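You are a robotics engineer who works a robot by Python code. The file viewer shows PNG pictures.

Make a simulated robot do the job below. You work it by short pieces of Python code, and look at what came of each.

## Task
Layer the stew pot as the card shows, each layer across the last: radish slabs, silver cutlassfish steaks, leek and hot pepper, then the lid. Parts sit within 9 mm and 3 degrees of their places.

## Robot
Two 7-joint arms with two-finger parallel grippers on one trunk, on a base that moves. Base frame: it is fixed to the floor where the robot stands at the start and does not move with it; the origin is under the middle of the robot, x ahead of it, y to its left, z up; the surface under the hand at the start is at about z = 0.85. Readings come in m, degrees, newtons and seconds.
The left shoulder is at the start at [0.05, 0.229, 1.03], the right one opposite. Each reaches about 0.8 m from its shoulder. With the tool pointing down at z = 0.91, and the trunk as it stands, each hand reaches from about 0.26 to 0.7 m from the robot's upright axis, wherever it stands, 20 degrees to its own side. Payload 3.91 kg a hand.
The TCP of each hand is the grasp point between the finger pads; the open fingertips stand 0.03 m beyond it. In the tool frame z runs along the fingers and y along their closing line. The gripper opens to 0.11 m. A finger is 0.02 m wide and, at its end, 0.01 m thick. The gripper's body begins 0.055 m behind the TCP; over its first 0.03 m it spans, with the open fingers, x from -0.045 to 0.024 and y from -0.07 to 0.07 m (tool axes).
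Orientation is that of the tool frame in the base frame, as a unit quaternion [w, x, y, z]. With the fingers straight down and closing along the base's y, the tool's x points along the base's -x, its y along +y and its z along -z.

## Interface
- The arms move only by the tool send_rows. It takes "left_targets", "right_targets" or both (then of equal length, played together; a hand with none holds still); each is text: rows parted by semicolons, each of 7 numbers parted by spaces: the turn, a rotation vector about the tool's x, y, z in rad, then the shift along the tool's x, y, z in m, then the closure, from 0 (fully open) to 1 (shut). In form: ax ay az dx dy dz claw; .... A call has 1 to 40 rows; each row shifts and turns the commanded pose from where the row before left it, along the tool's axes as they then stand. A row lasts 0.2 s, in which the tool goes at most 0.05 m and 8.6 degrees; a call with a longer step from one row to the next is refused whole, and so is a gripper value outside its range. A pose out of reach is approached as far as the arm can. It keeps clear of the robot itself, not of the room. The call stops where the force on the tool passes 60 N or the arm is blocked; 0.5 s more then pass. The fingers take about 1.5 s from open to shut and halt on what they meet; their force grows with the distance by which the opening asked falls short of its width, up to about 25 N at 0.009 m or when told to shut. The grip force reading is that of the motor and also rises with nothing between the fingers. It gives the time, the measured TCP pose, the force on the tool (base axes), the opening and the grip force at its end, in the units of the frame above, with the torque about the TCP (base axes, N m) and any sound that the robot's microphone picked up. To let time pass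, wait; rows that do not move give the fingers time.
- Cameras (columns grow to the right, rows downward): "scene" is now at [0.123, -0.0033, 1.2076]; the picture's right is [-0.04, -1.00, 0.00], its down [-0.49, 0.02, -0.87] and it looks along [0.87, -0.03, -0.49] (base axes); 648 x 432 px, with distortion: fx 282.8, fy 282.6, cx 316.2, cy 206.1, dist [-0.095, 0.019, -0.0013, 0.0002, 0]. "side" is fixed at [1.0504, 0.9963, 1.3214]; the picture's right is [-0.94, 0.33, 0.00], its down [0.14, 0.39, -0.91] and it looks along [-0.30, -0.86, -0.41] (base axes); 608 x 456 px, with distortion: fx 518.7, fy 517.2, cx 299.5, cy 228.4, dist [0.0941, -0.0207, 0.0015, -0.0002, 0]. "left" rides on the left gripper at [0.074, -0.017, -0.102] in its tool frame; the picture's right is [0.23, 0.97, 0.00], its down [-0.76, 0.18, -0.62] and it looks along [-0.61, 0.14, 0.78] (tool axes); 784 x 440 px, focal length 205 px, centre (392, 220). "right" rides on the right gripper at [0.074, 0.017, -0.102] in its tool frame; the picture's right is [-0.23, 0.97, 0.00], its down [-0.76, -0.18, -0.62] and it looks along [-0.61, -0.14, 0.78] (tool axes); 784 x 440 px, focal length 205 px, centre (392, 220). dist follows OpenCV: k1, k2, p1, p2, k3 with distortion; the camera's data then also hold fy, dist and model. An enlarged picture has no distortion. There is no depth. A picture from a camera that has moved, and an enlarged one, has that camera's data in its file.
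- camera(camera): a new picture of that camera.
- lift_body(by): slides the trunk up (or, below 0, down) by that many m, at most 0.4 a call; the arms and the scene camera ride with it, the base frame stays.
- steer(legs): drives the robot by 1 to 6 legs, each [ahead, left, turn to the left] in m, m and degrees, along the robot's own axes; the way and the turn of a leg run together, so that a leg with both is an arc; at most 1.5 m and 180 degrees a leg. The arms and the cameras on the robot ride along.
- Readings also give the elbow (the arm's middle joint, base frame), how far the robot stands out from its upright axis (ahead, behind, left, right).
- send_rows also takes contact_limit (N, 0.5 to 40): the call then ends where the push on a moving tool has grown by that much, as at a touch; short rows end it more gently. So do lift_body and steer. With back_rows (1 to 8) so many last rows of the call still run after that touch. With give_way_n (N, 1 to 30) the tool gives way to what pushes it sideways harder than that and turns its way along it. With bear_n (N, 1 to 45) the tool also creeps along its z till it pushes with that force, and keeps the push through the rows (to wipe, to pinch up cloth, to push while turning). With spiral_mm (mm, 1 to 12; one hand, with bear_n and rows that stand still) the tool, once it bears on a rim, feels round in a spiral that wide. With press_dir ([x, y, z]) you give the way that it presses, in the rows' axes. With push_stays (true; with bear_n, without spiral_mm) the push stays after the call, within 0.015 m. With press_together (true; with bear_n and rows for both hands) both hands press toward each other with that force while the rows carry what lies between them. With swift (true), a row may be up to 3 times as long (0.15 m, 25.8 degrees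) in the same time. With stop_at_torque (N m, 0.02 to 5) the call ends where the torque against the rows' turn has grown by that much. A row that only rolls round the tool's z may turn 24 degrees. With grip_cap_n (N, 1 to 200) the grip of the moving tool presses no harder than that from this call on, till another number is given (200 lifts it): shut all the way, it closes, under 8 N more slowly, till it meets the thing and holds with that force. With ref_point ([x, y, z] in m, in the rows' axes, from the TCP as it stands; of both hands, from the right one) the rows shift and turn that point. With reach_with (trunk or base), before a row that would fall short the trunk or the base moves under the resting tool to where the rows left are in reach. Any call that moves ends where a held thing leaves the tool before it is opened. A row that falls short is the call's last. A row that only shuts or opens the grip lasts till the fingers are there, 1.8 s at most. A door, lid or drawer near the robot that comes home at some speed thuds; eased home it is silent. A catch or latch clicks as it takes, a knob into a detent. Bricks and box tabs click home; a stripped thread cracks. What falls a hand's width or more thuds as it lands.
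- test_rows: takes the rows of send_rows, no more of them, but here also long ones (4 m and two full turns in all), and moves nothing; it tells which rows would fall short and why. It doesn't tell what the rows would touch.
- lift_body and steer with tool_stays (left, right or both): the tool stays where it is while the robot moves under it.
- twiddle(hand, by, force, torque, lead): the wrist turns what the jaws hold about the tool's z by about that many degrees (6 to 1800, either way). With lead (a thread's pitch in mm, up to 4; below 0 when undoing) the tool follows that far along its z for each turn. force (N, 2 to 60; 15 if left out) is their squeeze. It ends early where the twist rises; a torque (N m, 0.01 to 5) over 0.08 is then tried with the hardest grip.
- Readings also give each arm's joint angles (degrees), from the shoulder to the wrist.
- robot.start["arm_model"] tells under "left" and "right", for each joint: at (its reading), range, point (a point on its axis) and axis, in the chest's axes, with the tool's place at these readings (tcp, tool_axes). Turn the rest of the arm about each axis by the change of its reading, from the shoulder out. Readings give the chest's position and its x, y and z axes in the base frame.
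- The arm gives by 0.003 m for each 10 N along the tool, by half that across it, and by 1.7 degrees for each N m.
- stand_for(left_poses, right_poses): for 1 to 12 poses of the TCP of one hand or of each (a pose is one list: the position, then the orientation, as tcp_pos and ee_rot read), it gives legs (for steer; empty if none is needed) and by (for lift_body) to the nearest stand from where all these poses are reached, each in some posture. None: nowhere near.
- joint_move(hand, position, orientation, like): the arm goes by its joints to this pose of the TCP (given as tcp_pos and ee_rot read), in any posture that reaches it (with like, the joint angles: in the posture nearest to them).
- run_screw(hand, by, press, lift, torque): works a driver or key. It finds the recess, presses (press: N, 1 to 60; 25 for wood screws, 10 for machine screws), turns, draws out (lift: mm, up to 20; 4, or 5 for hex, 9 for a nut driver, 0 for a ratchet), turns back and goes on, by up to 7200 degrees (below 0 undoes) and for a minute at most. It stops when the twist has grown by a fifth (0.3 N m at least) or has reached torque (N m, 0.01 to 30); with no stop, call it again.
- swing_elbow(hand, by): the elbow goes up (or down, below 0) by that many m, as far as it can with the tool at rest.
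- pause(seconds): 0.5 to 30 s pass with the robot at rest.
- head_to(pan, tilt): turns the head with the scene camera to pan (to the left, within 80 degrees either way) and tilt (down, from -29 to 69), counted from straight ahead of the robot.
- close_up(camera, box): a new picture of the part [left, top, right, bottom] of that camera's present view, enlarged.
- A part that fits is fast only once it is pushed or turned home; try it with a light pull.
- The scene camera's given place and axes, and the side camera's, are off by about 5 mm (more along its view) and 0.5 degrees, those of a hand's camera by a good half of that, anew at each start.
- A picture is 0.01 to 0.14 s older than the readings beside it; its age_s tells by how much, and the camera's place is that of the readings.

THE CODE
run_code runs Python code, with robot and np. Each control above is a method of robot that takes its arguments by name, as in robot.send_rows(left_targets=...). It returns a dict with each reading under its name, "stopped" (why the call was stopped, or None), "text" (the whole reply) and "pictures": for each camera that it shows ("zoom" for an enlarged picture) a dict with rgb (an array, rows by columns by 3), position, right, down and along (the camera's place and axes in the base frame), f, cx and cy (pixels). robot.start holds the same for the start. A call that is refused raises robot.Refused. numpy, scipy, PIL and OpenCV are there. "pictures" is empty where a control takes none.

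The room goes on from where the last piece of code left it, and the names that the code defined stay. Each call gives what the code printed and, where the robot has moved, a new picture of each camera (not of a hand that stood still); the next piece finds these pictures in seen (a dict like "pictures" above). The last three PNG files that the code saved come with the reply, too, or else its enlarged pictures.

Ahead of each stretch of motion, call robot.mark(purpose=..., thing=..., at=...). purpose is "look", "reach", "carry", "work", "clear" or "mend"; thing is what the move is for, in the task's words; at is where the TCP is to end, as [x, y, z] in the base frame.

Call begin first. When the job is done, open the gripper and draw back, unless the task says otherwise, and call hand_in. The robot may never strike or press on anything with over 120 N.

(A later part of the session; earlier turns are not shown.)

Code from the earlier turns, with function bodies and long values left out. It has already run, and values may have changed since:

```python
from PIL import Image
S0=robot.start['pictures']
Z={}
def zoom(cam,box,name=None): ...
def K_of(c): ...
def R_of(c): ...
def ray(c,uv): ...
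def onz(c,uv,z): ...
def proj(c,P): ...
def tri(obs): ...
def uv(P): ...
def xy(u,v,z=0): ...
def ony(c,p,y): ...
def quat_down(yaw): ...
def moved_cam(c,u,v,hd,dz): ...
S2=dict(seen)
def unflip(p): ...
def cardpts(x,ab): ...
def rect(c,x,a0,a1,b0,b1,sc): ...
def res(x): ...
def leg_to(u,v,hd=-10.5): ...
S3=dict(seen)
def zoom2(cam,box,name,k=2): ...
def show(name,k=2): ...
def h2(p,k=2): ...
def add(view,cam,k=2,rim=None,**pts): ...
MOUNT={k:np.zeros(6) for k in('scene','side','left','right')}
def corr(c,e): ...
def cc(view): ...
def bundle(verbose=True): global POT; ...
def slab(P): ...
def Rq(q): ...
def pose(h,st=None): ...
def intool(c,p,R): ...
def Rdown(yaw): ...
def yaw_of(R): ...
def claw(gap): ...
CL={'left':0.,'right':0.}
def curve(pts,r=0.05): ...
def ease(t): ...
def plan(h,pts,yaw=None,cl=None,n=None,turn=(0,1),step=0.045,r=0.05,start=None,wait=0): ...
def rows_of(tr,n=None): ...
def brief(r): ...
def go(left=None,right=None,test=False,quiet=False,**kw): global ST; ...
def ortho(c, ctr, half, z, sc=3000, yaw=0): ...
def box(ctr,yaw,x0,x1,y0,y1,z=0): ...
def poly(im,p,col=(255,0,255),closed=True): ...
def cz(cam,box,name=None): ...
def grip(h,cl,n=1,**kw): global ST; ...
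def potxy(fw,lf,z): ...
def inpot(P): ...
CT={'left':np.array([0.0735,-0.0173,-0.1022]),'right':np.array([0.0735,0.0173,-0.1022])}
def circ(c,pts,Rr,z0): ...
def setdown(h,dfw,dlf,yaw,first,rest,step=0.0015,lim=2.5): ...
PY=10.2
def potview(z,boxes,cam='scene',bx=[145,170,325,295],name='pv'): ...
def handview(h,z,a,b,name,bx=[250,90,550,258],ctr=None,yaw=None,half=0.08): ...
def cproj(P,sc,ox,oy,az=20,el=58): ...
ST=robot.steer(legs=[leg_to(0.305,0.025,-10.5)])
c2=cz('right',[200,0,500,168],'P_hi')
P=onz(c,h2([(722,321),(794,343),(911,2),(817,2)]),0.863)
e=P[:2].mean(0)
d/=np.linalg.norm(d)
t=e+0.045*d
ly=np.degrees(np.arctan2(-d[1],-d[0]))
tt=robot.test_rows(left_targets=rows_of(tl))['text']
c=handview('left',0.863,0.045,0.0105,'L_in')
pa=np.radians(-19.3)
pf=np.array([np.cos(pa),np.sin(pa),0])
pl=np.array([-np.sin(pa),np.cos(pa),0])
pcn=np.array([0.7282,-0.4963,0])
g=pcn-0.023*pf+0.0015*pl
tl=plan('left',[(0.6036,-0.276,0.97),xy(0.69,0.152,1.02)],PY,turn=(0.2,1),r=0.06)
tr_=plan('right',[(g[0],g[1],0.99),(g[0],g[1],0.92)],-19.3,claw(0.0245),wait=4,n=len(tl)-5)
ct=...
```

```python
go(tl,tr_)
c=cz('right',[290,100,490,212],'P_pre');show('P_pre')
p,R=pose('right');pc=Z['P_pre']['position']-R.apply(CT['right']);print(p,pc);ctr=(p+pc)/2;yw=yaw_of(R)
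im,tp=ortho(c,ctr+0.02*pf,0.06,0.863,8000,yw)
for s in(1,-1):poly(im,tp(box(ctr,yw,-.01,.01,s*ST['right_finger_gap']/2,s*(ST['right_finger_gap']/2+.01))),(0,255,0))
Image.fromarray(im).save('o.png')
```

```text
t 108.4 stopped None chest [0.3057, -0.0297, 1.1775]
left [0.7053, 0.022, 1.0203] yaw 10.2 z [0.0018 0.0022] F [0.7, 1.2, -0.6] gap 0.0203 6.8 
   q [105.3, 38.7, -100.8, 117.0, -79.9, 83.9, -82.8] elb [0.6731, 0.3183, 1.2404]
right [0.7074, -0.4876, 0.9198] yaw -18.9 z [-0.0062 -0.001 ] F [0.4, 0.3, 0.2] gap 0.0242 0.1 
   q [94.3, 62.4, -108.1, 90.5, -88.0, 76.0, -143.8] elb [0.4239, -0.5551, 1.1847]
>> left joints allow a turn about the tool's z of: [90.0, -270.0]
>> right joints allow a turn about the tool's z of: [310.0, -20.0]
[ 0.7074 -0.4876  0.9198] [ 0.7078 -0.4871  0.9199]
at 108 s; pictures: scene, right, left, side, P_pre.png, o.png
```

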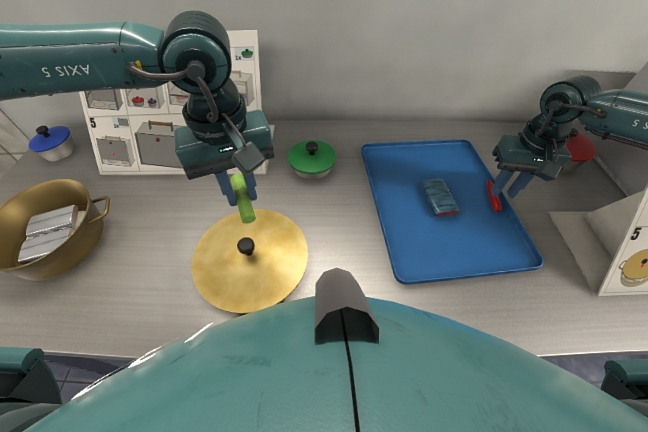

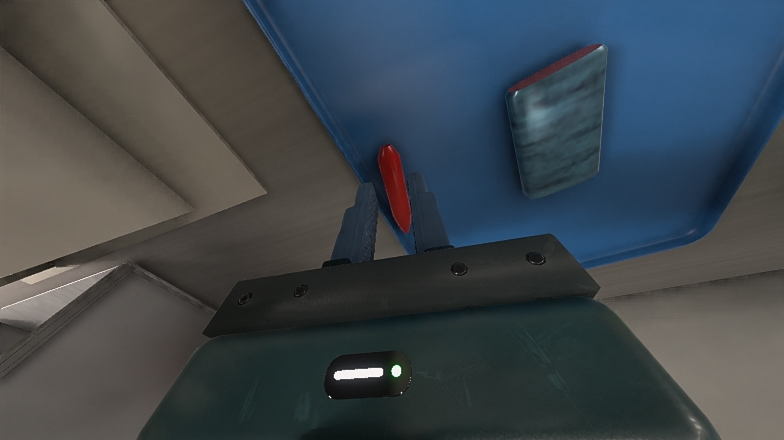

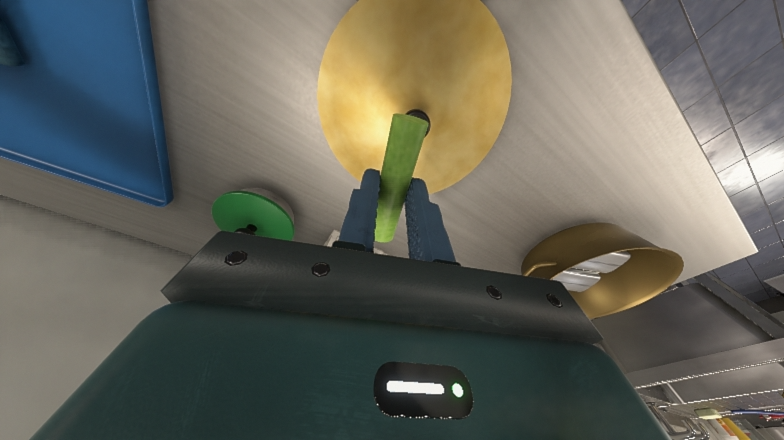

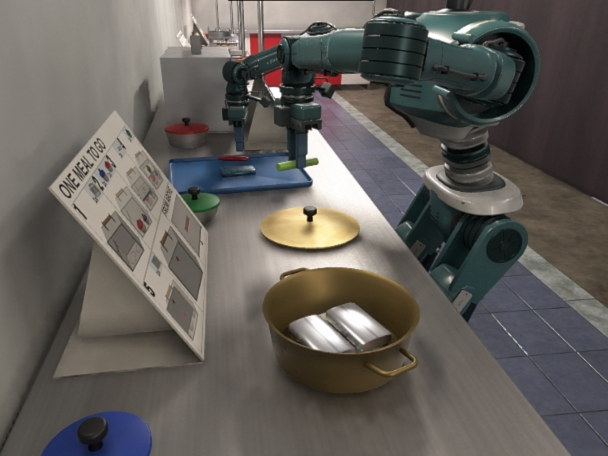

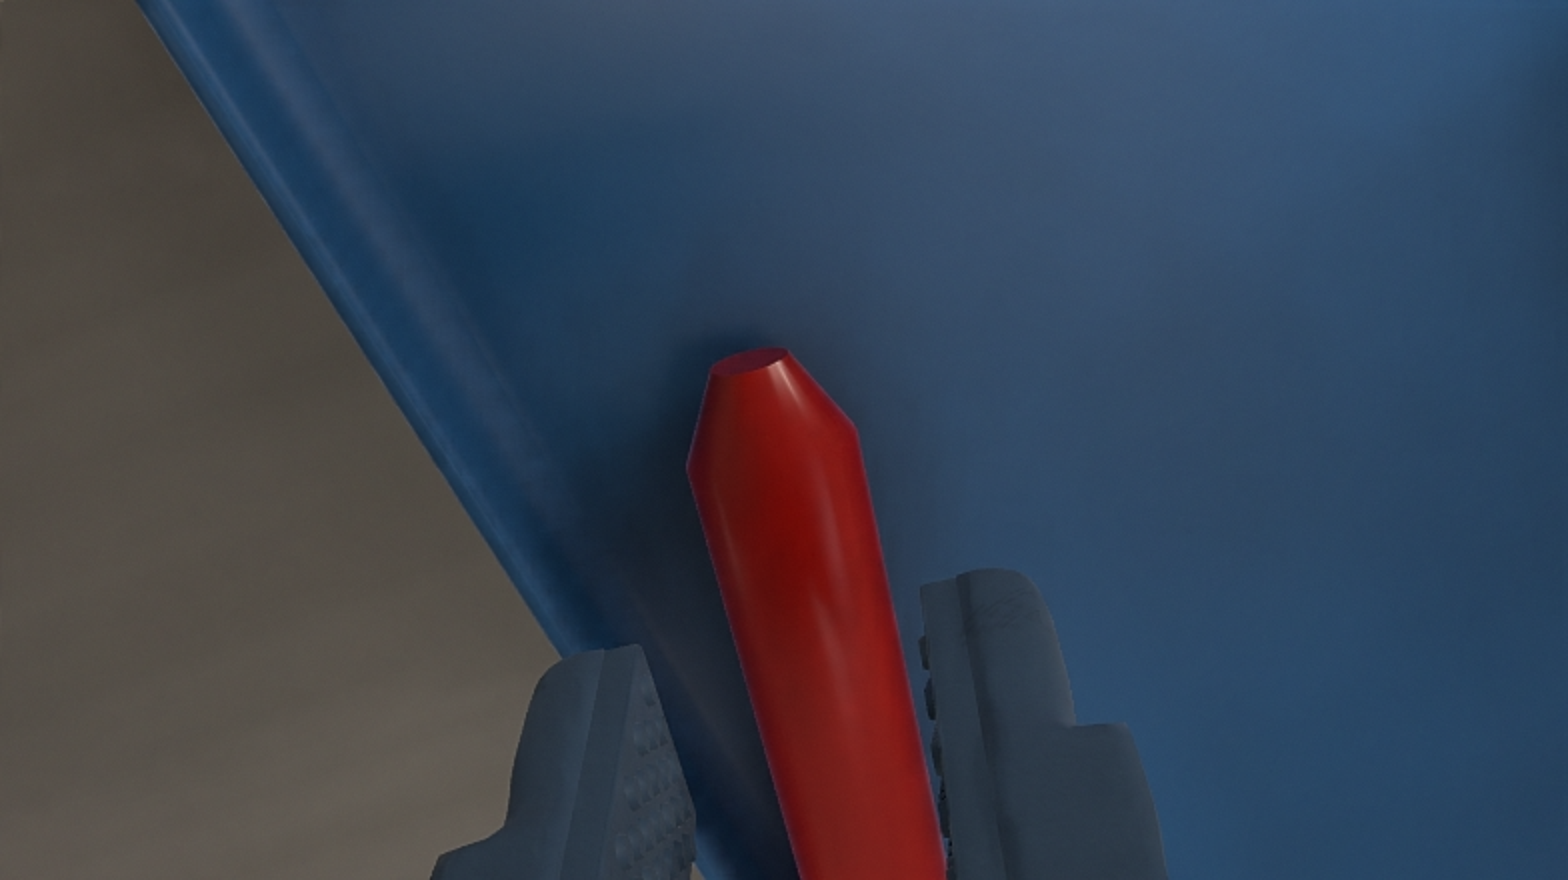

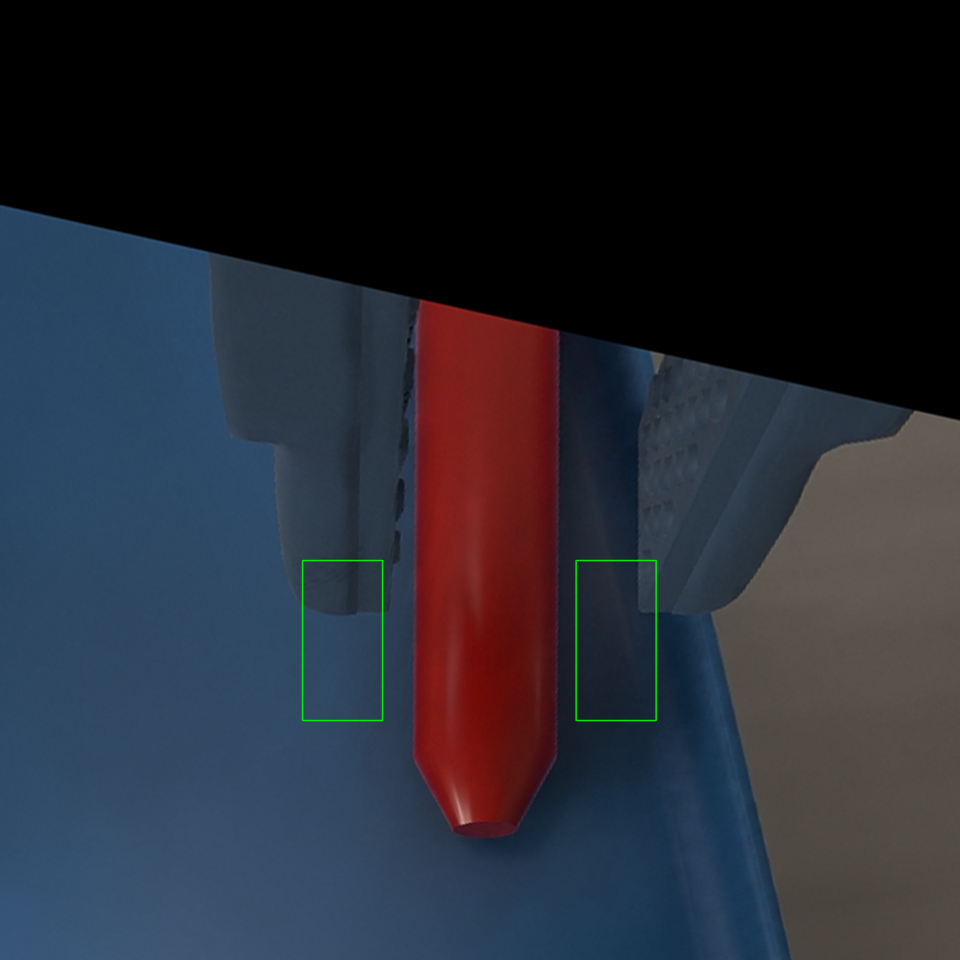

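```python
p,R=pose('right');q=p-0.005*pf+0.0013*pl
R1=Rdown(-19.3);cl=CL['right']
tr_=[(p,R,cl),((p+q)/2-[0,0,0.004],R1,cl),(q-[0,0,0.009],R1,cl)]+[(np.r_[q[:2],z],R1,cl) for z in(0.906,0.902,0.899,0.896,0.8935,0.891,0.889,0.8873)]
go(right=tr_,contact_limit=3)
c=handview('right',0.863,0.01,0.012,'P_dn',bx=[290,120,520,250],half=0.08);show('P_dn')
```

```text
t 110.7 stopped None chest [0.3057, -0.0297, 1.1775]
left [0.7053, 0.022, 1.02] yaw 10.2 z [0.0016 0.0042] F [-0.2, 0.0, 0.1] gap 0.0203 7.4 
   q [105.3, 38.7, -100.8, 117.0, -79.9, 83.9, -82.7] elb [0.6731, 0.3183, 1.2404]
right [0.7031, -0.4833, 0.8876] yaw -19.5 z [ 0.0036 -0.0026] F [0.1, 0.3, -0.2] gap 0.0242 0.0 
   q [90.6, 62.0, -108.9, 90.7, -90.2, 71.4, -142.1] elb [0.4225, -0.5544, 1.1704]
>> right joints allow a turn about the tool's z of: [310.0, -30.0]
tcp by cam [ 0.7023 -0.4828  0.8886] read [ 0.7031 -0.4833  0.8876]
drawn at [ 0.7027 -0.483   0.8881] -19.45209009193131
at 111 s; pictures: scene, right, side, P_dn_o.png, P_dn.png
```

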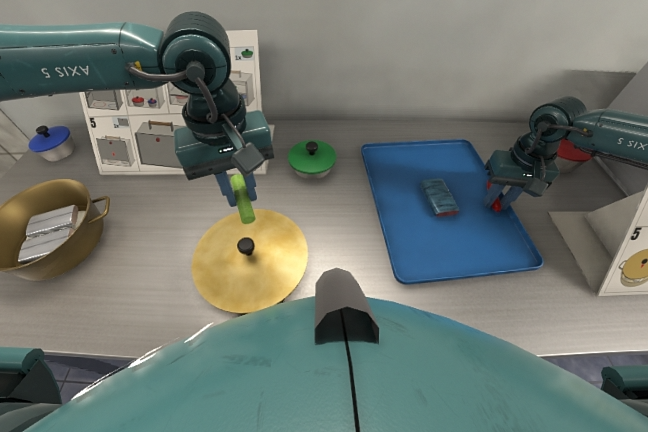

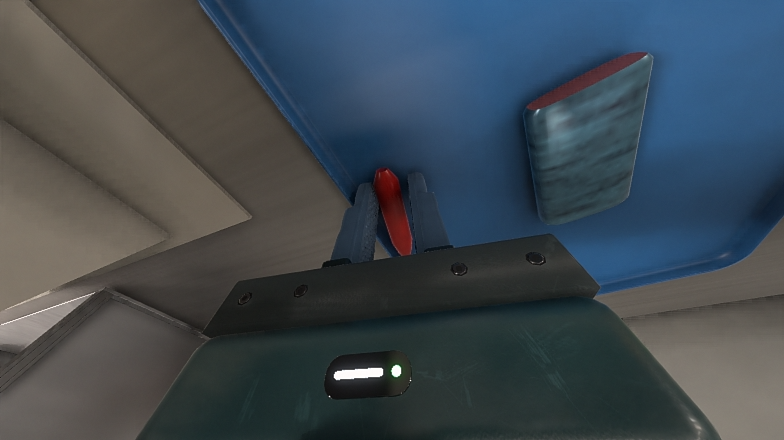

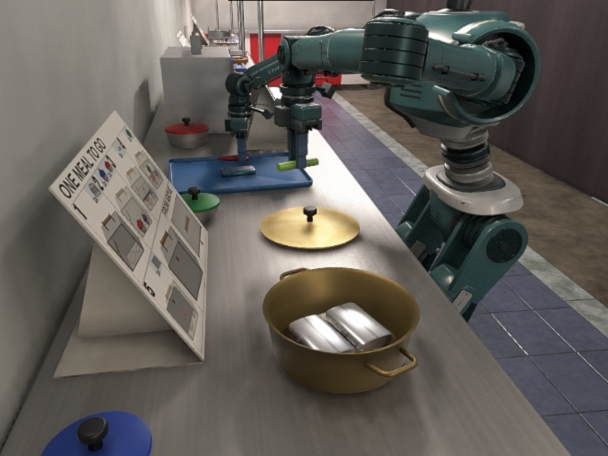

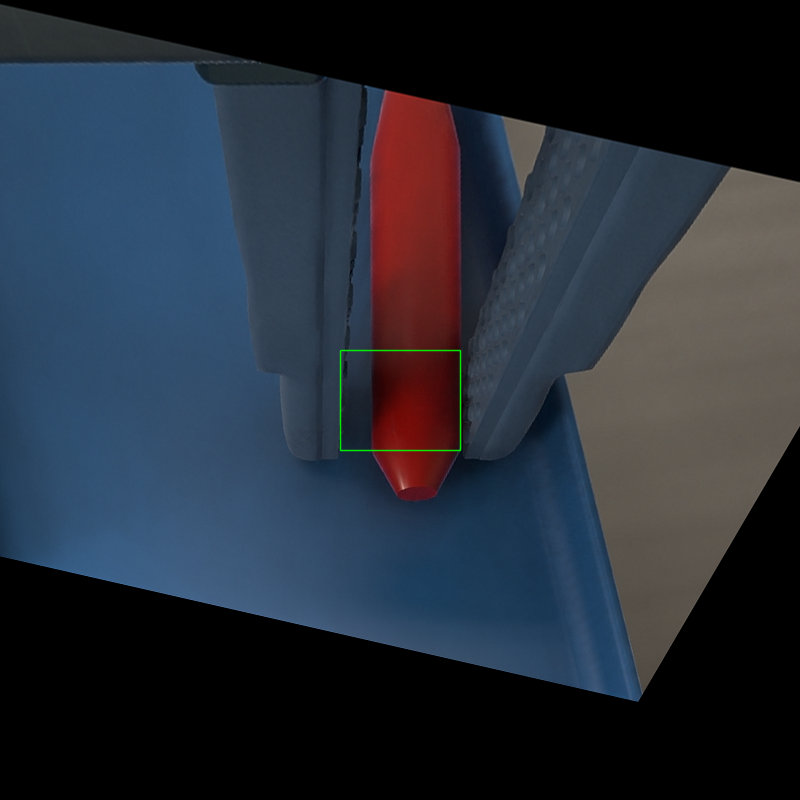

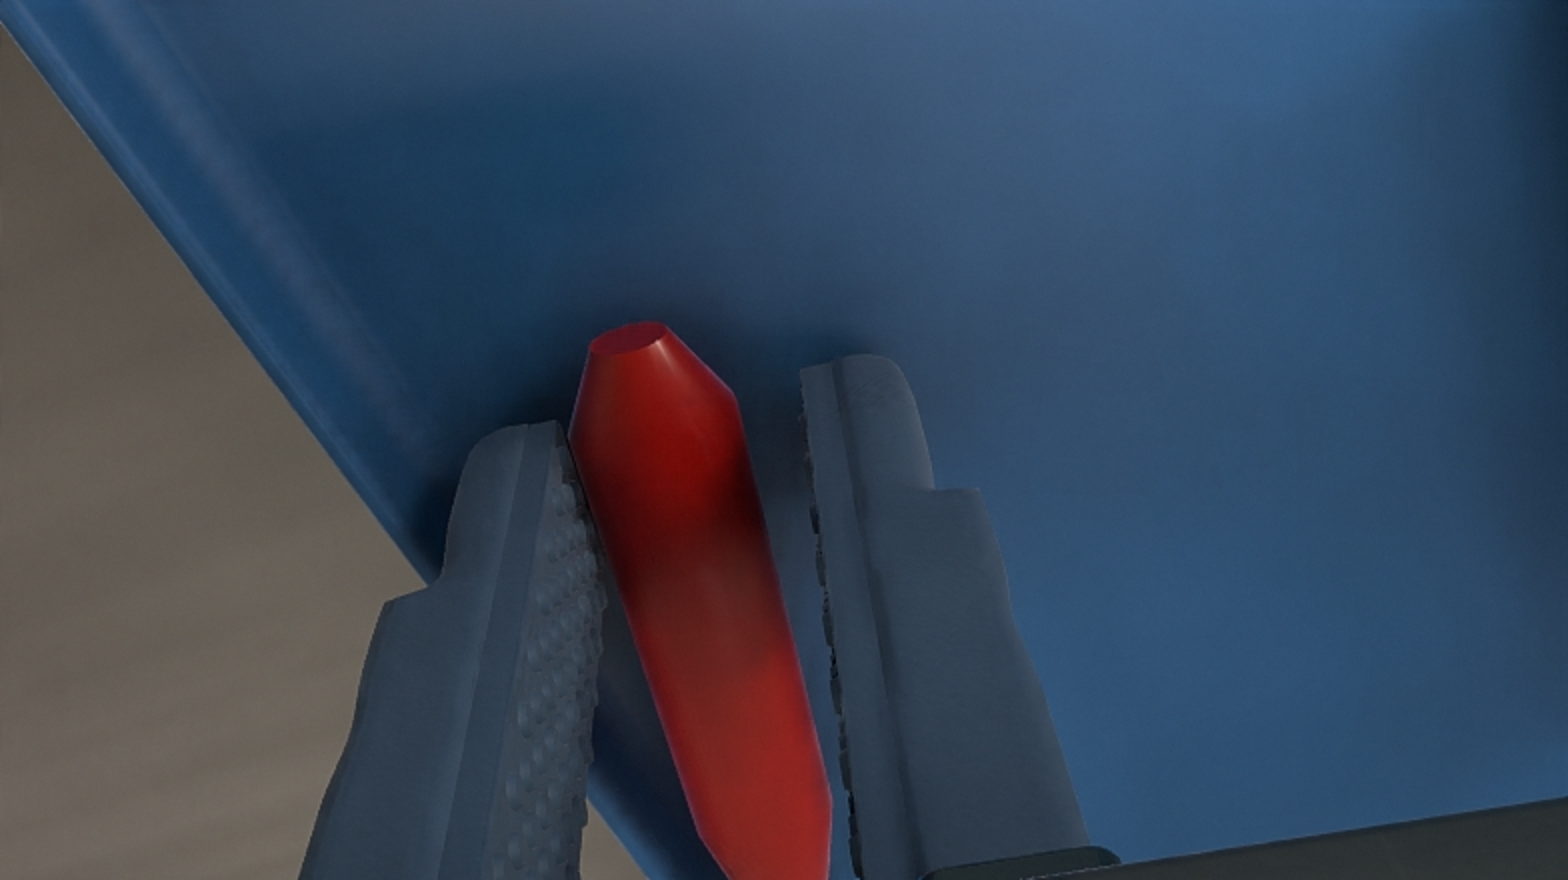

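```python
grip('right',1,grip_cap_n=10)
p,R=pose('right')
c=handview('right',0.863,0.046,0.009,'P_in',bx=[270,135,510,270],ctr=p+0.027*pf)
zoom2('side',[185,115,287,192],'P_side')
```

```text
t 111.4 stopped None chest [0.3057, -0.0297, 1.1775]
left [0.7052, 0.022, 1.02] yaw 10.2 z [0.0016 0.0042] F [-0.7, 0.3, 0.1] gap 0.0203 7.3 
   q [105.3, 38.7, -100.8, 117.0, -79.9, 83.9, -82.7] elb [0.6731, 0.3183, 1.2404]
right [0.7032, -0.4837, 0.8876] yaw -19.8 z [0.005  0.0052] F [0.4, 0.1, -0.6] gap 0.0176 8.3 
   q [90.4, 62.2, -108.7, 90.5, -89.9, 71.3, -142.2] elb [0.4225, -0.5544, 1.1704]
>> right joints allow a turn about the tool's z of: [310.0, -30.0]
tcp by cam [ 0.7032 -0.4838  0.8877] read [ 0.7032 -0.4837  0.8876]
drawn at [ 0.7287 -0.4926  0.8876] -19.809608521579325
at 111 s; pictures: scene, right, side, P_in_o.png, P_side.png
```

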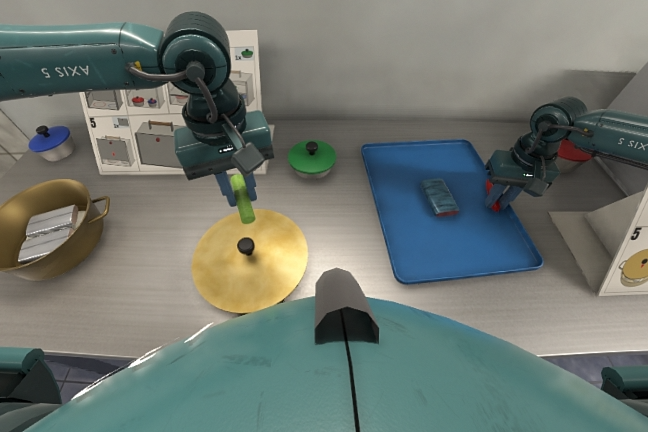

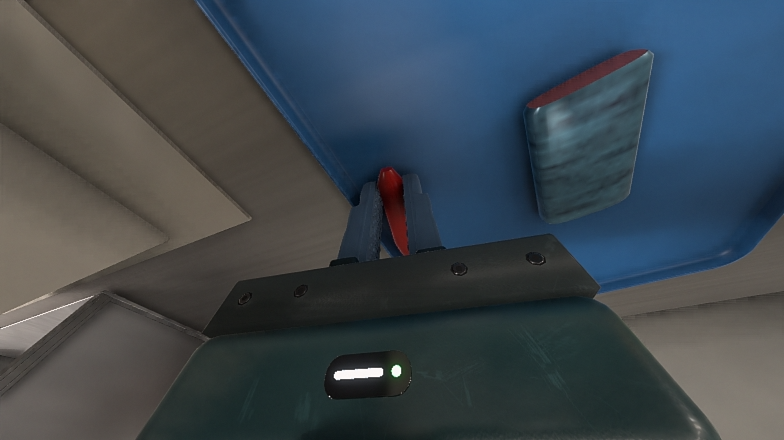

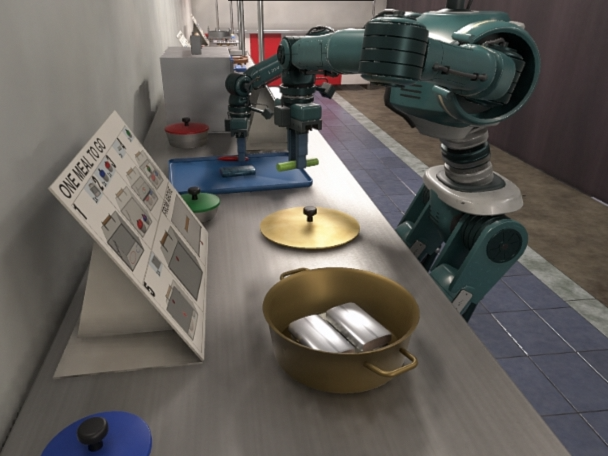

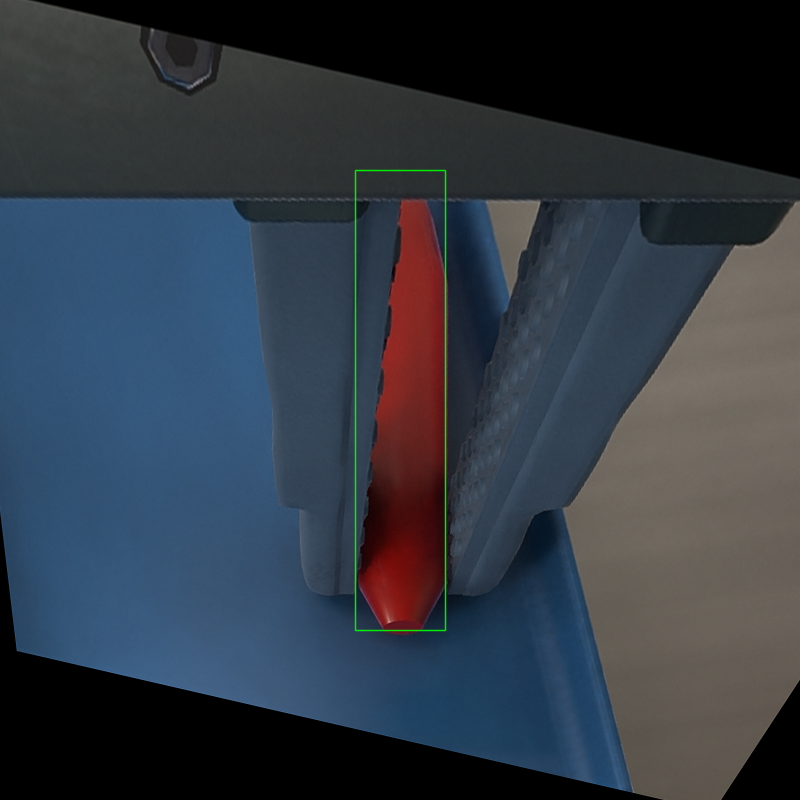

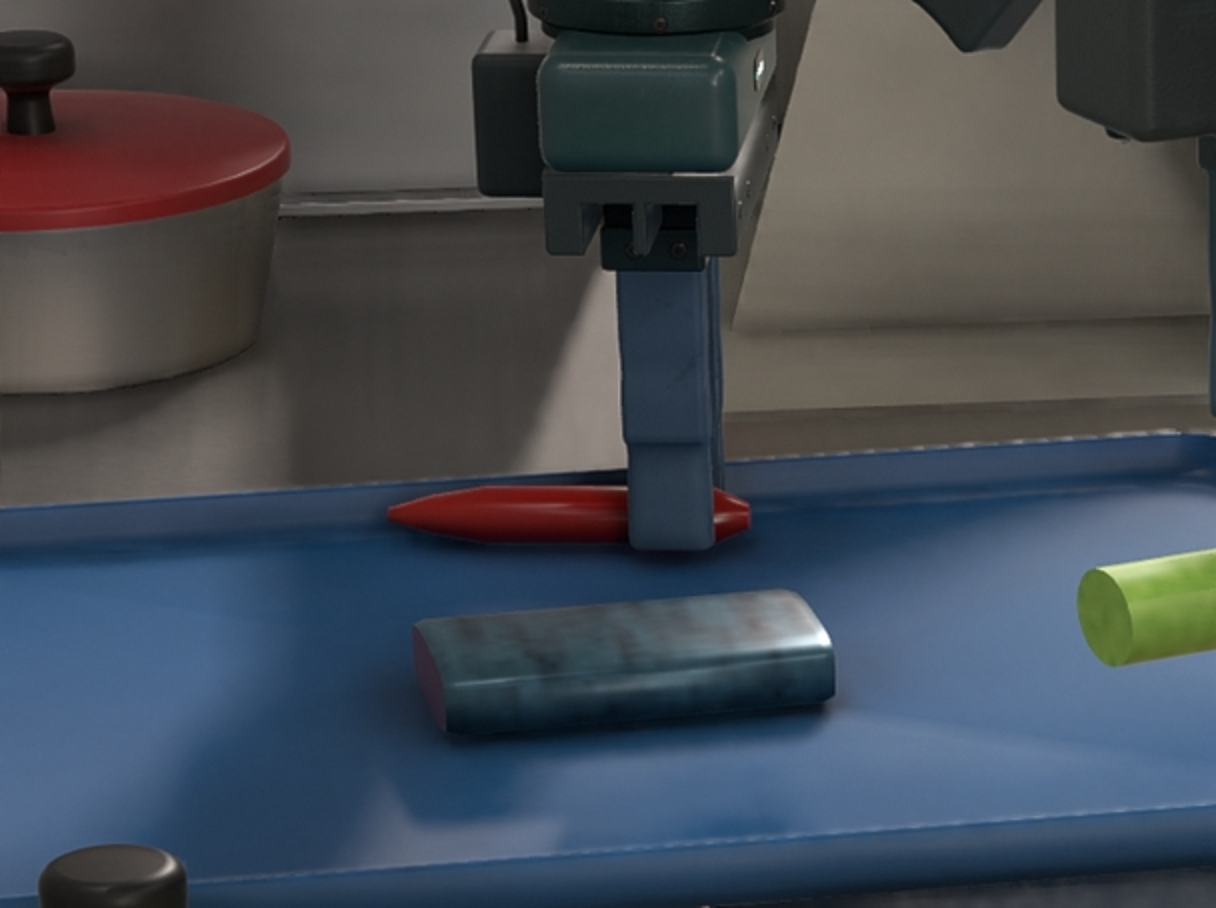

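```python
robot.mark(purpose='carry',thing='leek and hot pepper',at=potxy(-0.027,-0.022,0.921).tolist())
p,_=pose('right')
go(right=plan('right',[(p[0],p[1],0.99),xy(0.73,-0.10,1.02)],PY,turn=(0.3,1),r=0.05))
assert ST['right_finger_gap']>0.016 and not ST['stopped']
ST=robot.steer(legs=[leg_to(0.305,0.47,-10.5)]);brief(ST);print(ST['robot x, y, heading'])
c=potview(0.882,[(-.0315,0,.026,.045),(.0315,0,.026,.045)],'left',[160,0,600,247],'pot_l14')
zoom2('side',[215,160,415,310],'hold14')
```

```text
t 114.1 stopped None chest [0.3062, -0.0294, 1.1783]
left [0.7053, 0.022, 1.0199] yaw 10.2 z [0.0015 0.0062] F [0.4, 0.4, 0.2] gap 0.0203 7.5 
   q [105.2, 38.7, -100.9, 117.1, -80.1, 83.8, -82.7] elb [0.6731, 0.3183, 1.2404]
right [0.6988, -0.232, 1.0179] yaw 10.3 z [ 0.0022 -0.0018] F [0.0, -0.3, -0.5] gap 0.0174 8.6 
   q [103.4, 37.7, -100.5, 109.1, -80.8, 84.5, -130.5] elb [0.5288, -0.4784, 1.235]
>> right joints allow a turn about the tool's z of: [320.0, -40.0]
t 118.5 stopped None chest [0.3868, 0.4197, 1.1778]
left [0.7864, 0.4678, 1.0203] yaw 10.0 z [0.0018 0.0022] F [0.0, 0.8, 0.0] gap 0.0203 7.1 
   q [105.2, 38.7, -100.9, 117.1, -80.0, 83.8, -82.7] elb [0.7536, 0.7649, 1.2419]
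right [0.7767, 0.2146, 1.0188] yaw 9.9 z [-0.002  -0.0002] F [0.1, -1.2, -0.2] gap 0.0174 8.1 
   q [103.4, 37.7, -100.5, 109.2, -80.7, 84.5, -130.4] elb [0.6105, -0.0323, 1.2348]
[0.3856, 0.4188, -10.9]
at 118 s; pictures: scene, right, left, side, pot_l14_o.png, hold14.png
```

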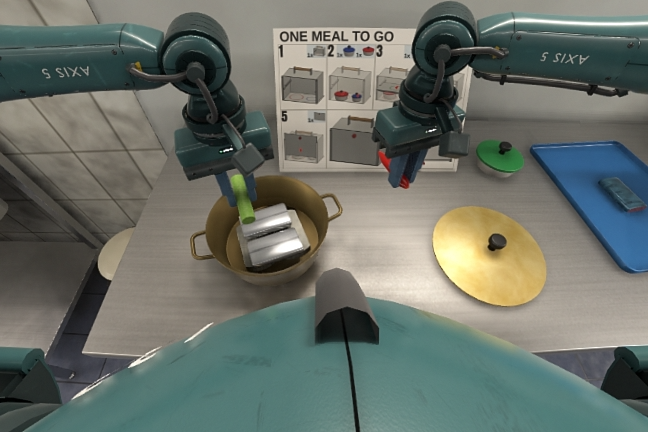

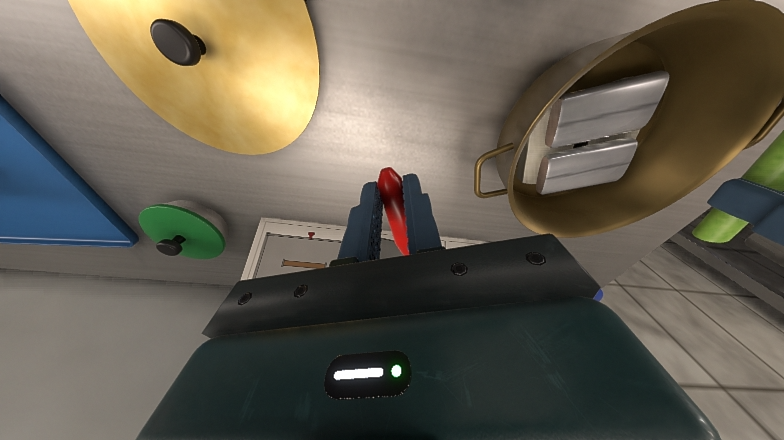

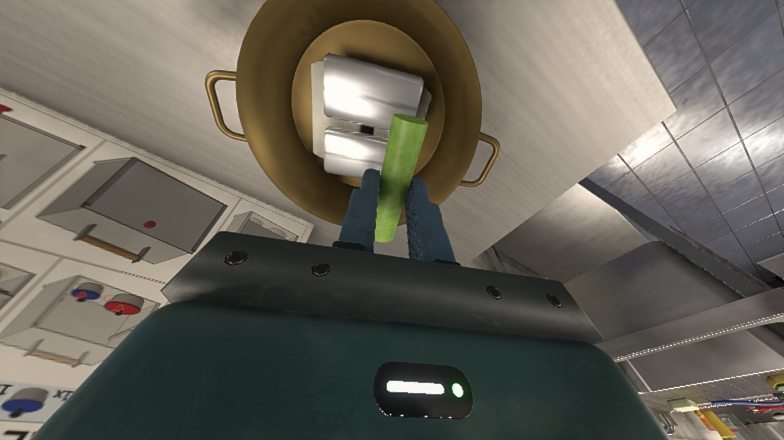

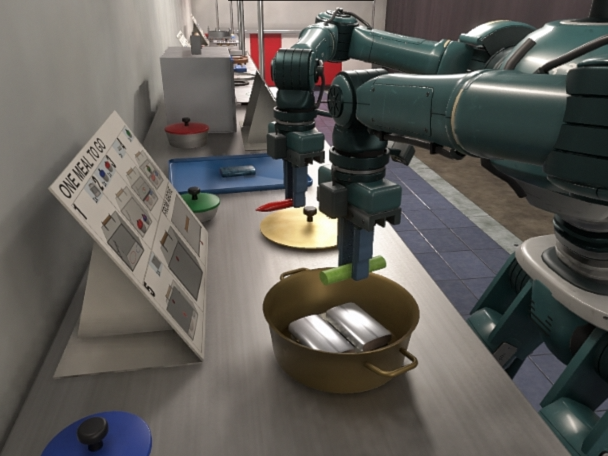

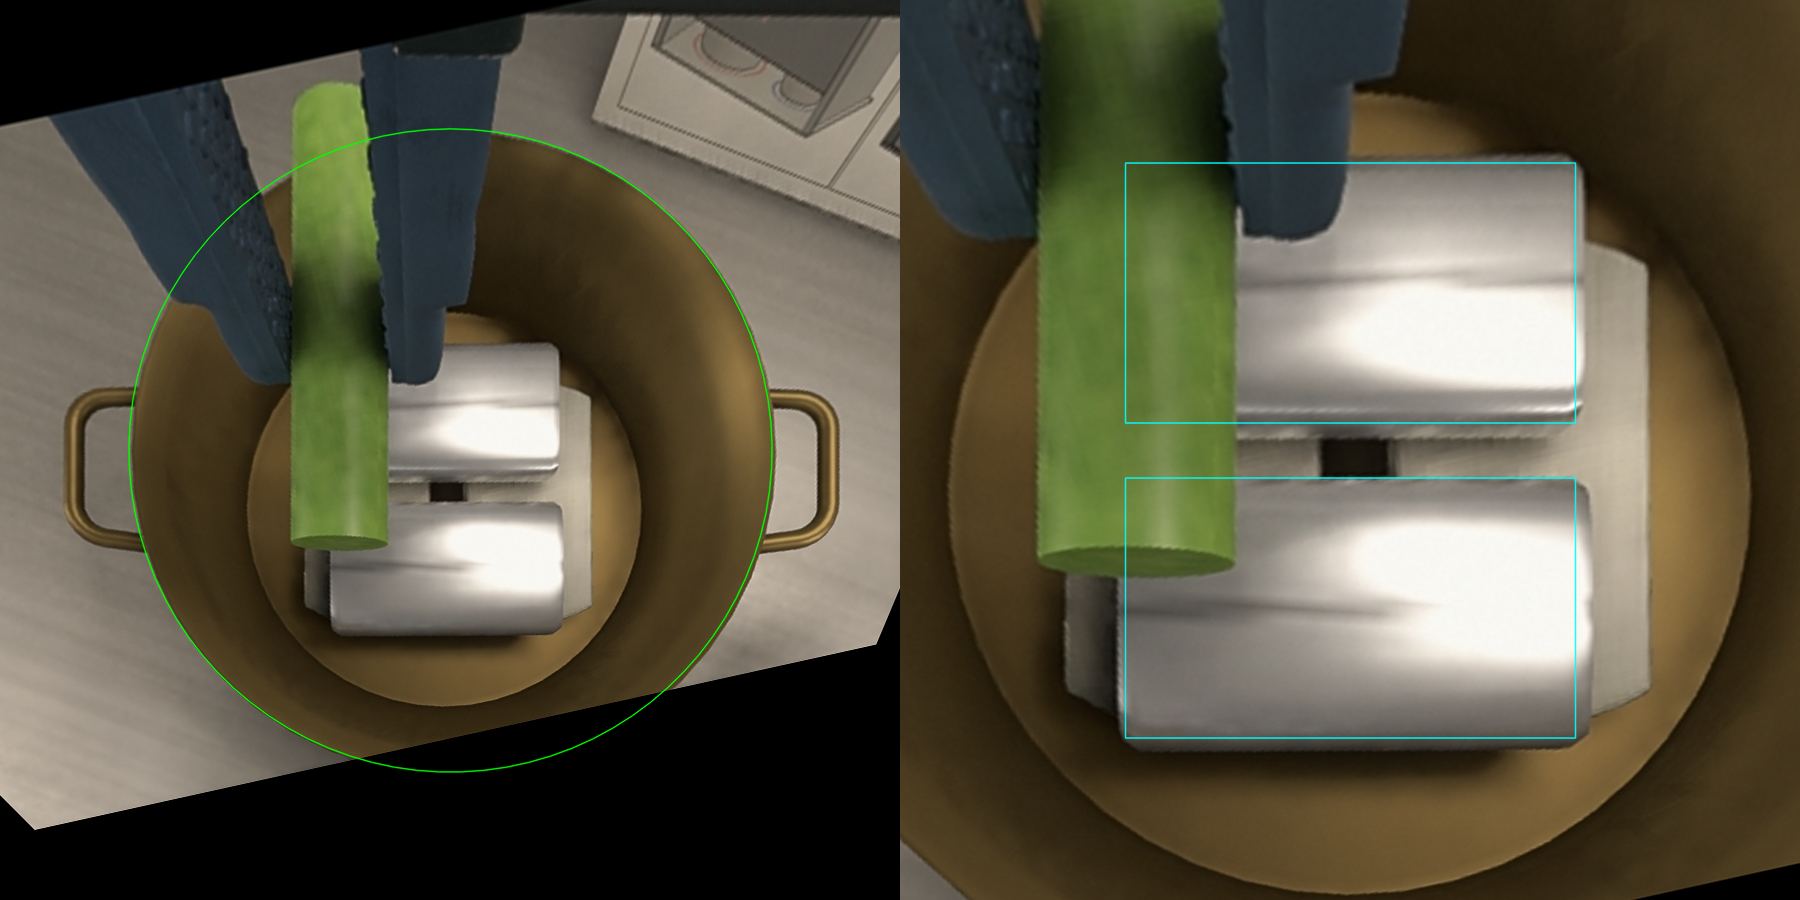

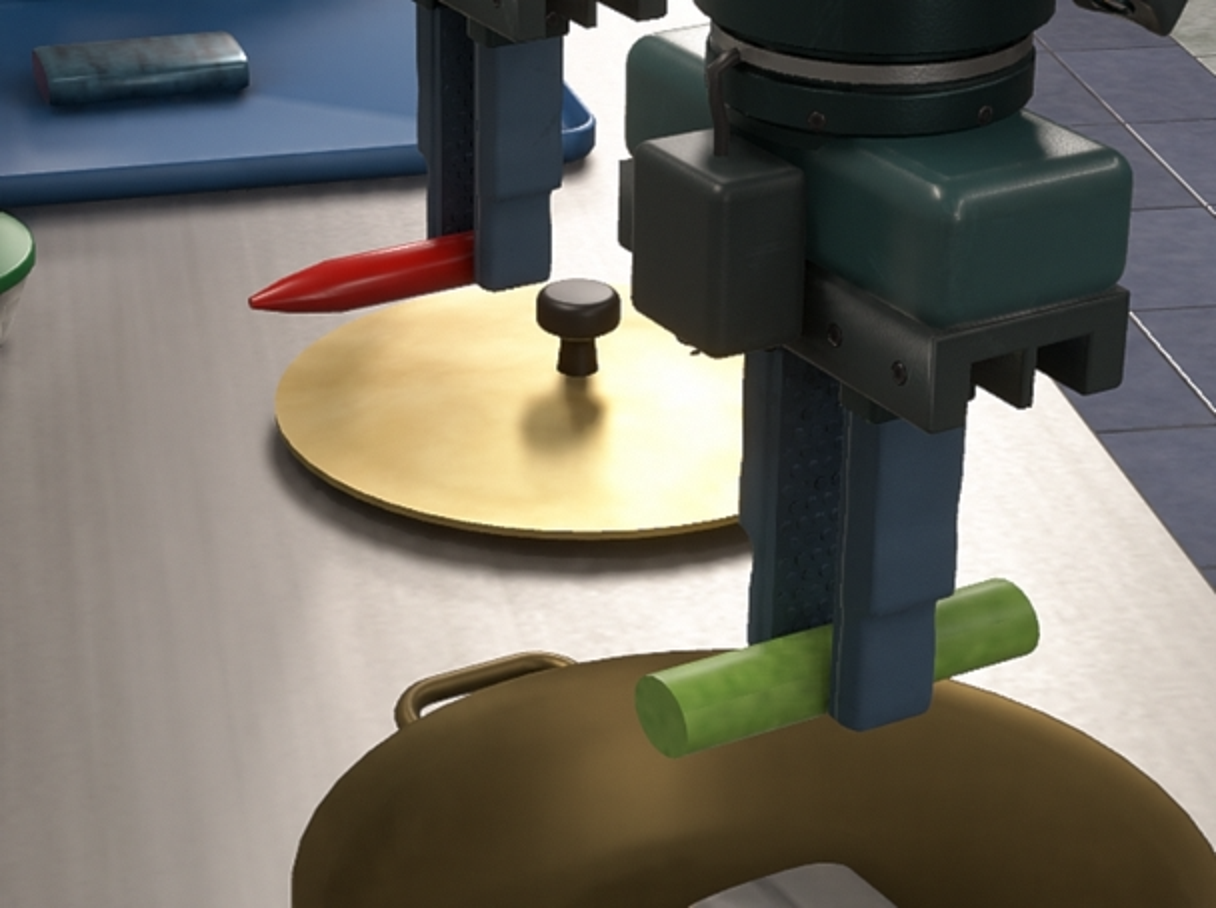

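```python
robot.mark(purpose='carry',thing='leek',at=potxy(0.0015,0.022,0.921).tolist())
go(left=plan('left',[potxy(0.0015,0.022,0.932)],PY,n=5))
c=handview('left',pose('left')[0][2]-0.0253,0.045,0.0105,'L_pot',bx=[200,40,600,265],ctr=potxy(0,0.022,0),yaw=PY,half=0.09);print(inpot(pose('left')[0]))
```

```text
t 119.8 stopped None chest [0.3868, 0.4193, 1.1779]
left [0.7886, 0.4645, 0.9325] yaw 10.0 z [0.0016 0.0042] F [-0.2, 0.6, -0.5] gap 0.0203 7.2 
   q [95.2, 36.6, -106.8, 115.6, -92.2, 76.1, -80.7] elb [0.7695, 0.7544, 1.1945]
right [0.7766, 0.2142, 1.0188] yaw 9.9 z [-0.002  -0.0002] F [0.4, -0.2, -0.8] gap 0.0174 8.4 
   q [103.4, 37.8, -100.4, 109.2, -80.7, 84.5, -130.4] elb [0.6105, -0.0323, 1.2348]
>> left joints allow a turn about the tool's z of: [90.0, -250.0]
tcp by cam [0.7884 0.4636 0.9316] read [0.7886 0.4645 0.9325]
drawn at [0.7859 0.462  0.    ] 10.2
[0.0031 0.024  0.9325]
at 120 s; pictures: scene, left, side, L_pot_o.png
```

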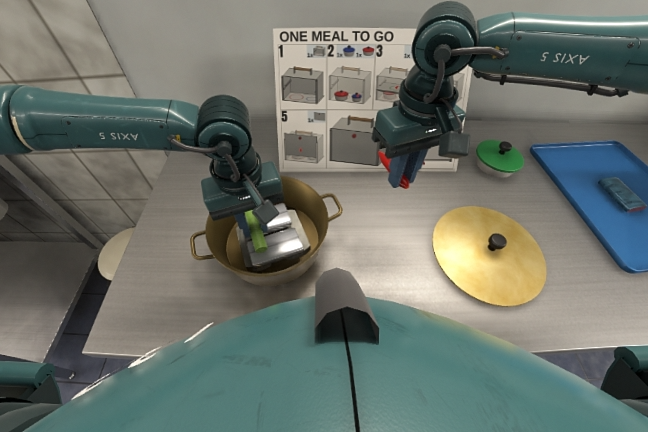

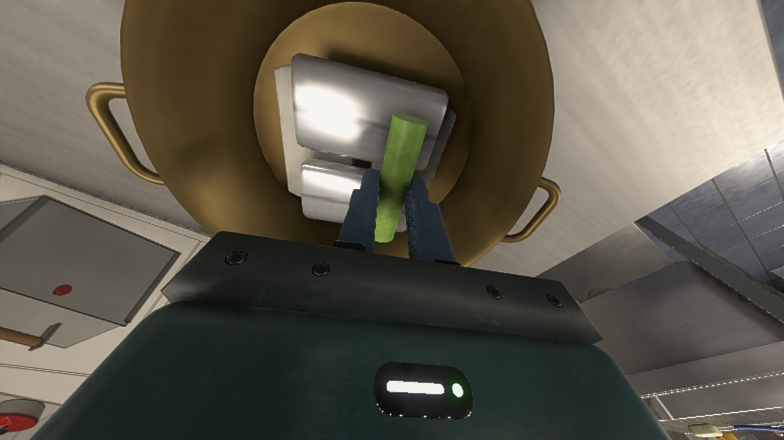

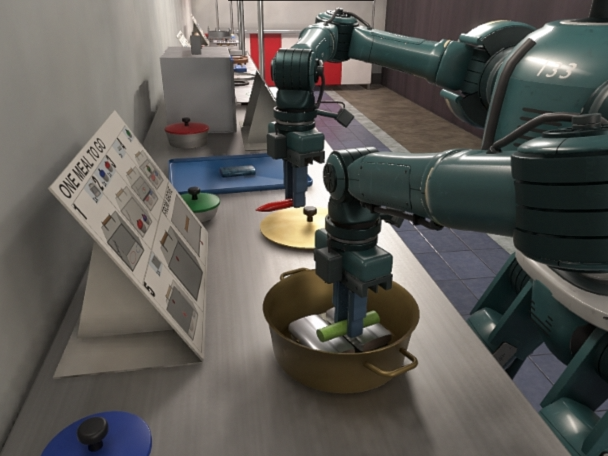

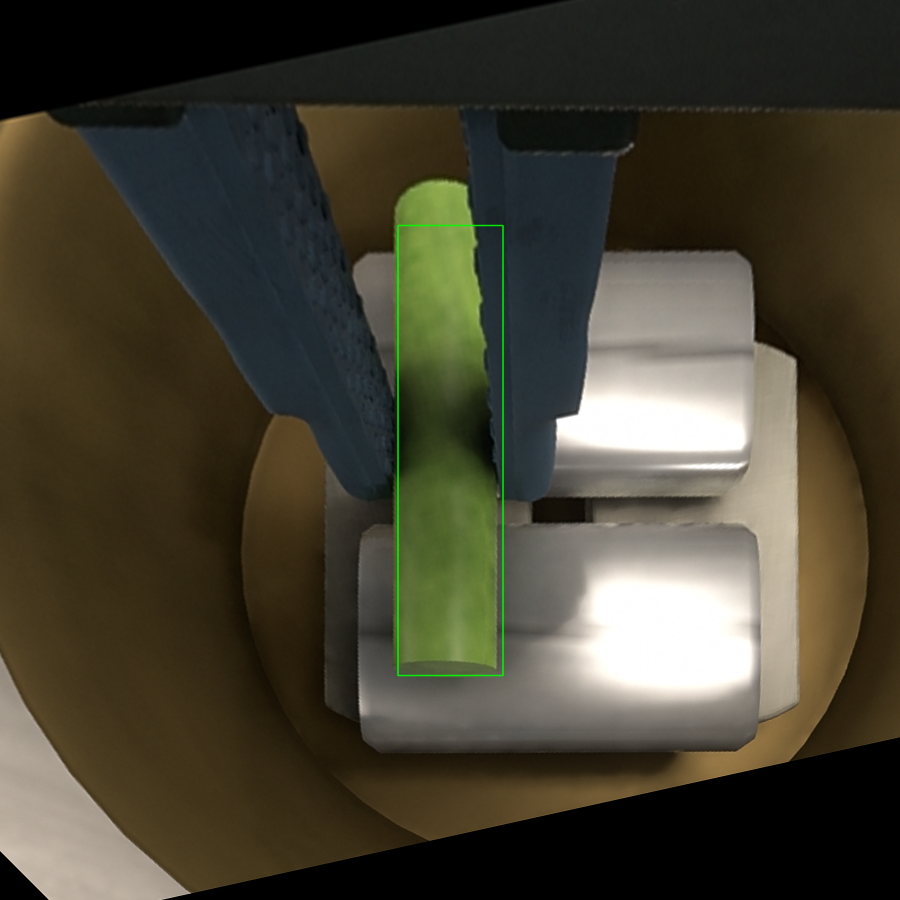

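```python
r=setdown('left',-0.0015,-0.001,10.1,0.005,0.012,step=0.0012,lim=2.2)
zoom2('side',[290,285,392,362],'L_side')
```

```text
t 121.6 stopped stopped in row 7 (left hand): the force on the tool changed by as much as was asked; the commanded pose now lies on the row's line, as far along as the tool got chest [0.3867, 0.4192, 1.1778]
left [0.7865, 0.4613, 0.9238] yaw 10.4 z [-0.0016 -0.0042] F [0.3, -1.2, 0.6] gap 0.0203 7.4 
   q [94.2, 36.5, -107.1, 115.6, -93.3, 75.1, -79.9] elb [0.7644, 0.7526, 1.1918]
right [0.7766, 0.2142, 1.0187] yaw 9.9 z [-0.002  -0.0002] F [-0.4, -0.1, -0.1] gap 0.0174 8.9 
   q [103.4, 37.7, -100.4, 109.2, -80.7, 84.5, -130.4] elb [0.6105, -0.0323, 1.2348]
>> left joints allow a turn about the tool's z of: [90.0, -250.0]
>> stopped in row 7 (left hand): the force on the tool changed by as much as was asked; the commanded pose now lies on the row's line, as far along as the tool got
at 122 s; pictures: scene, left, side, L_side.png
```

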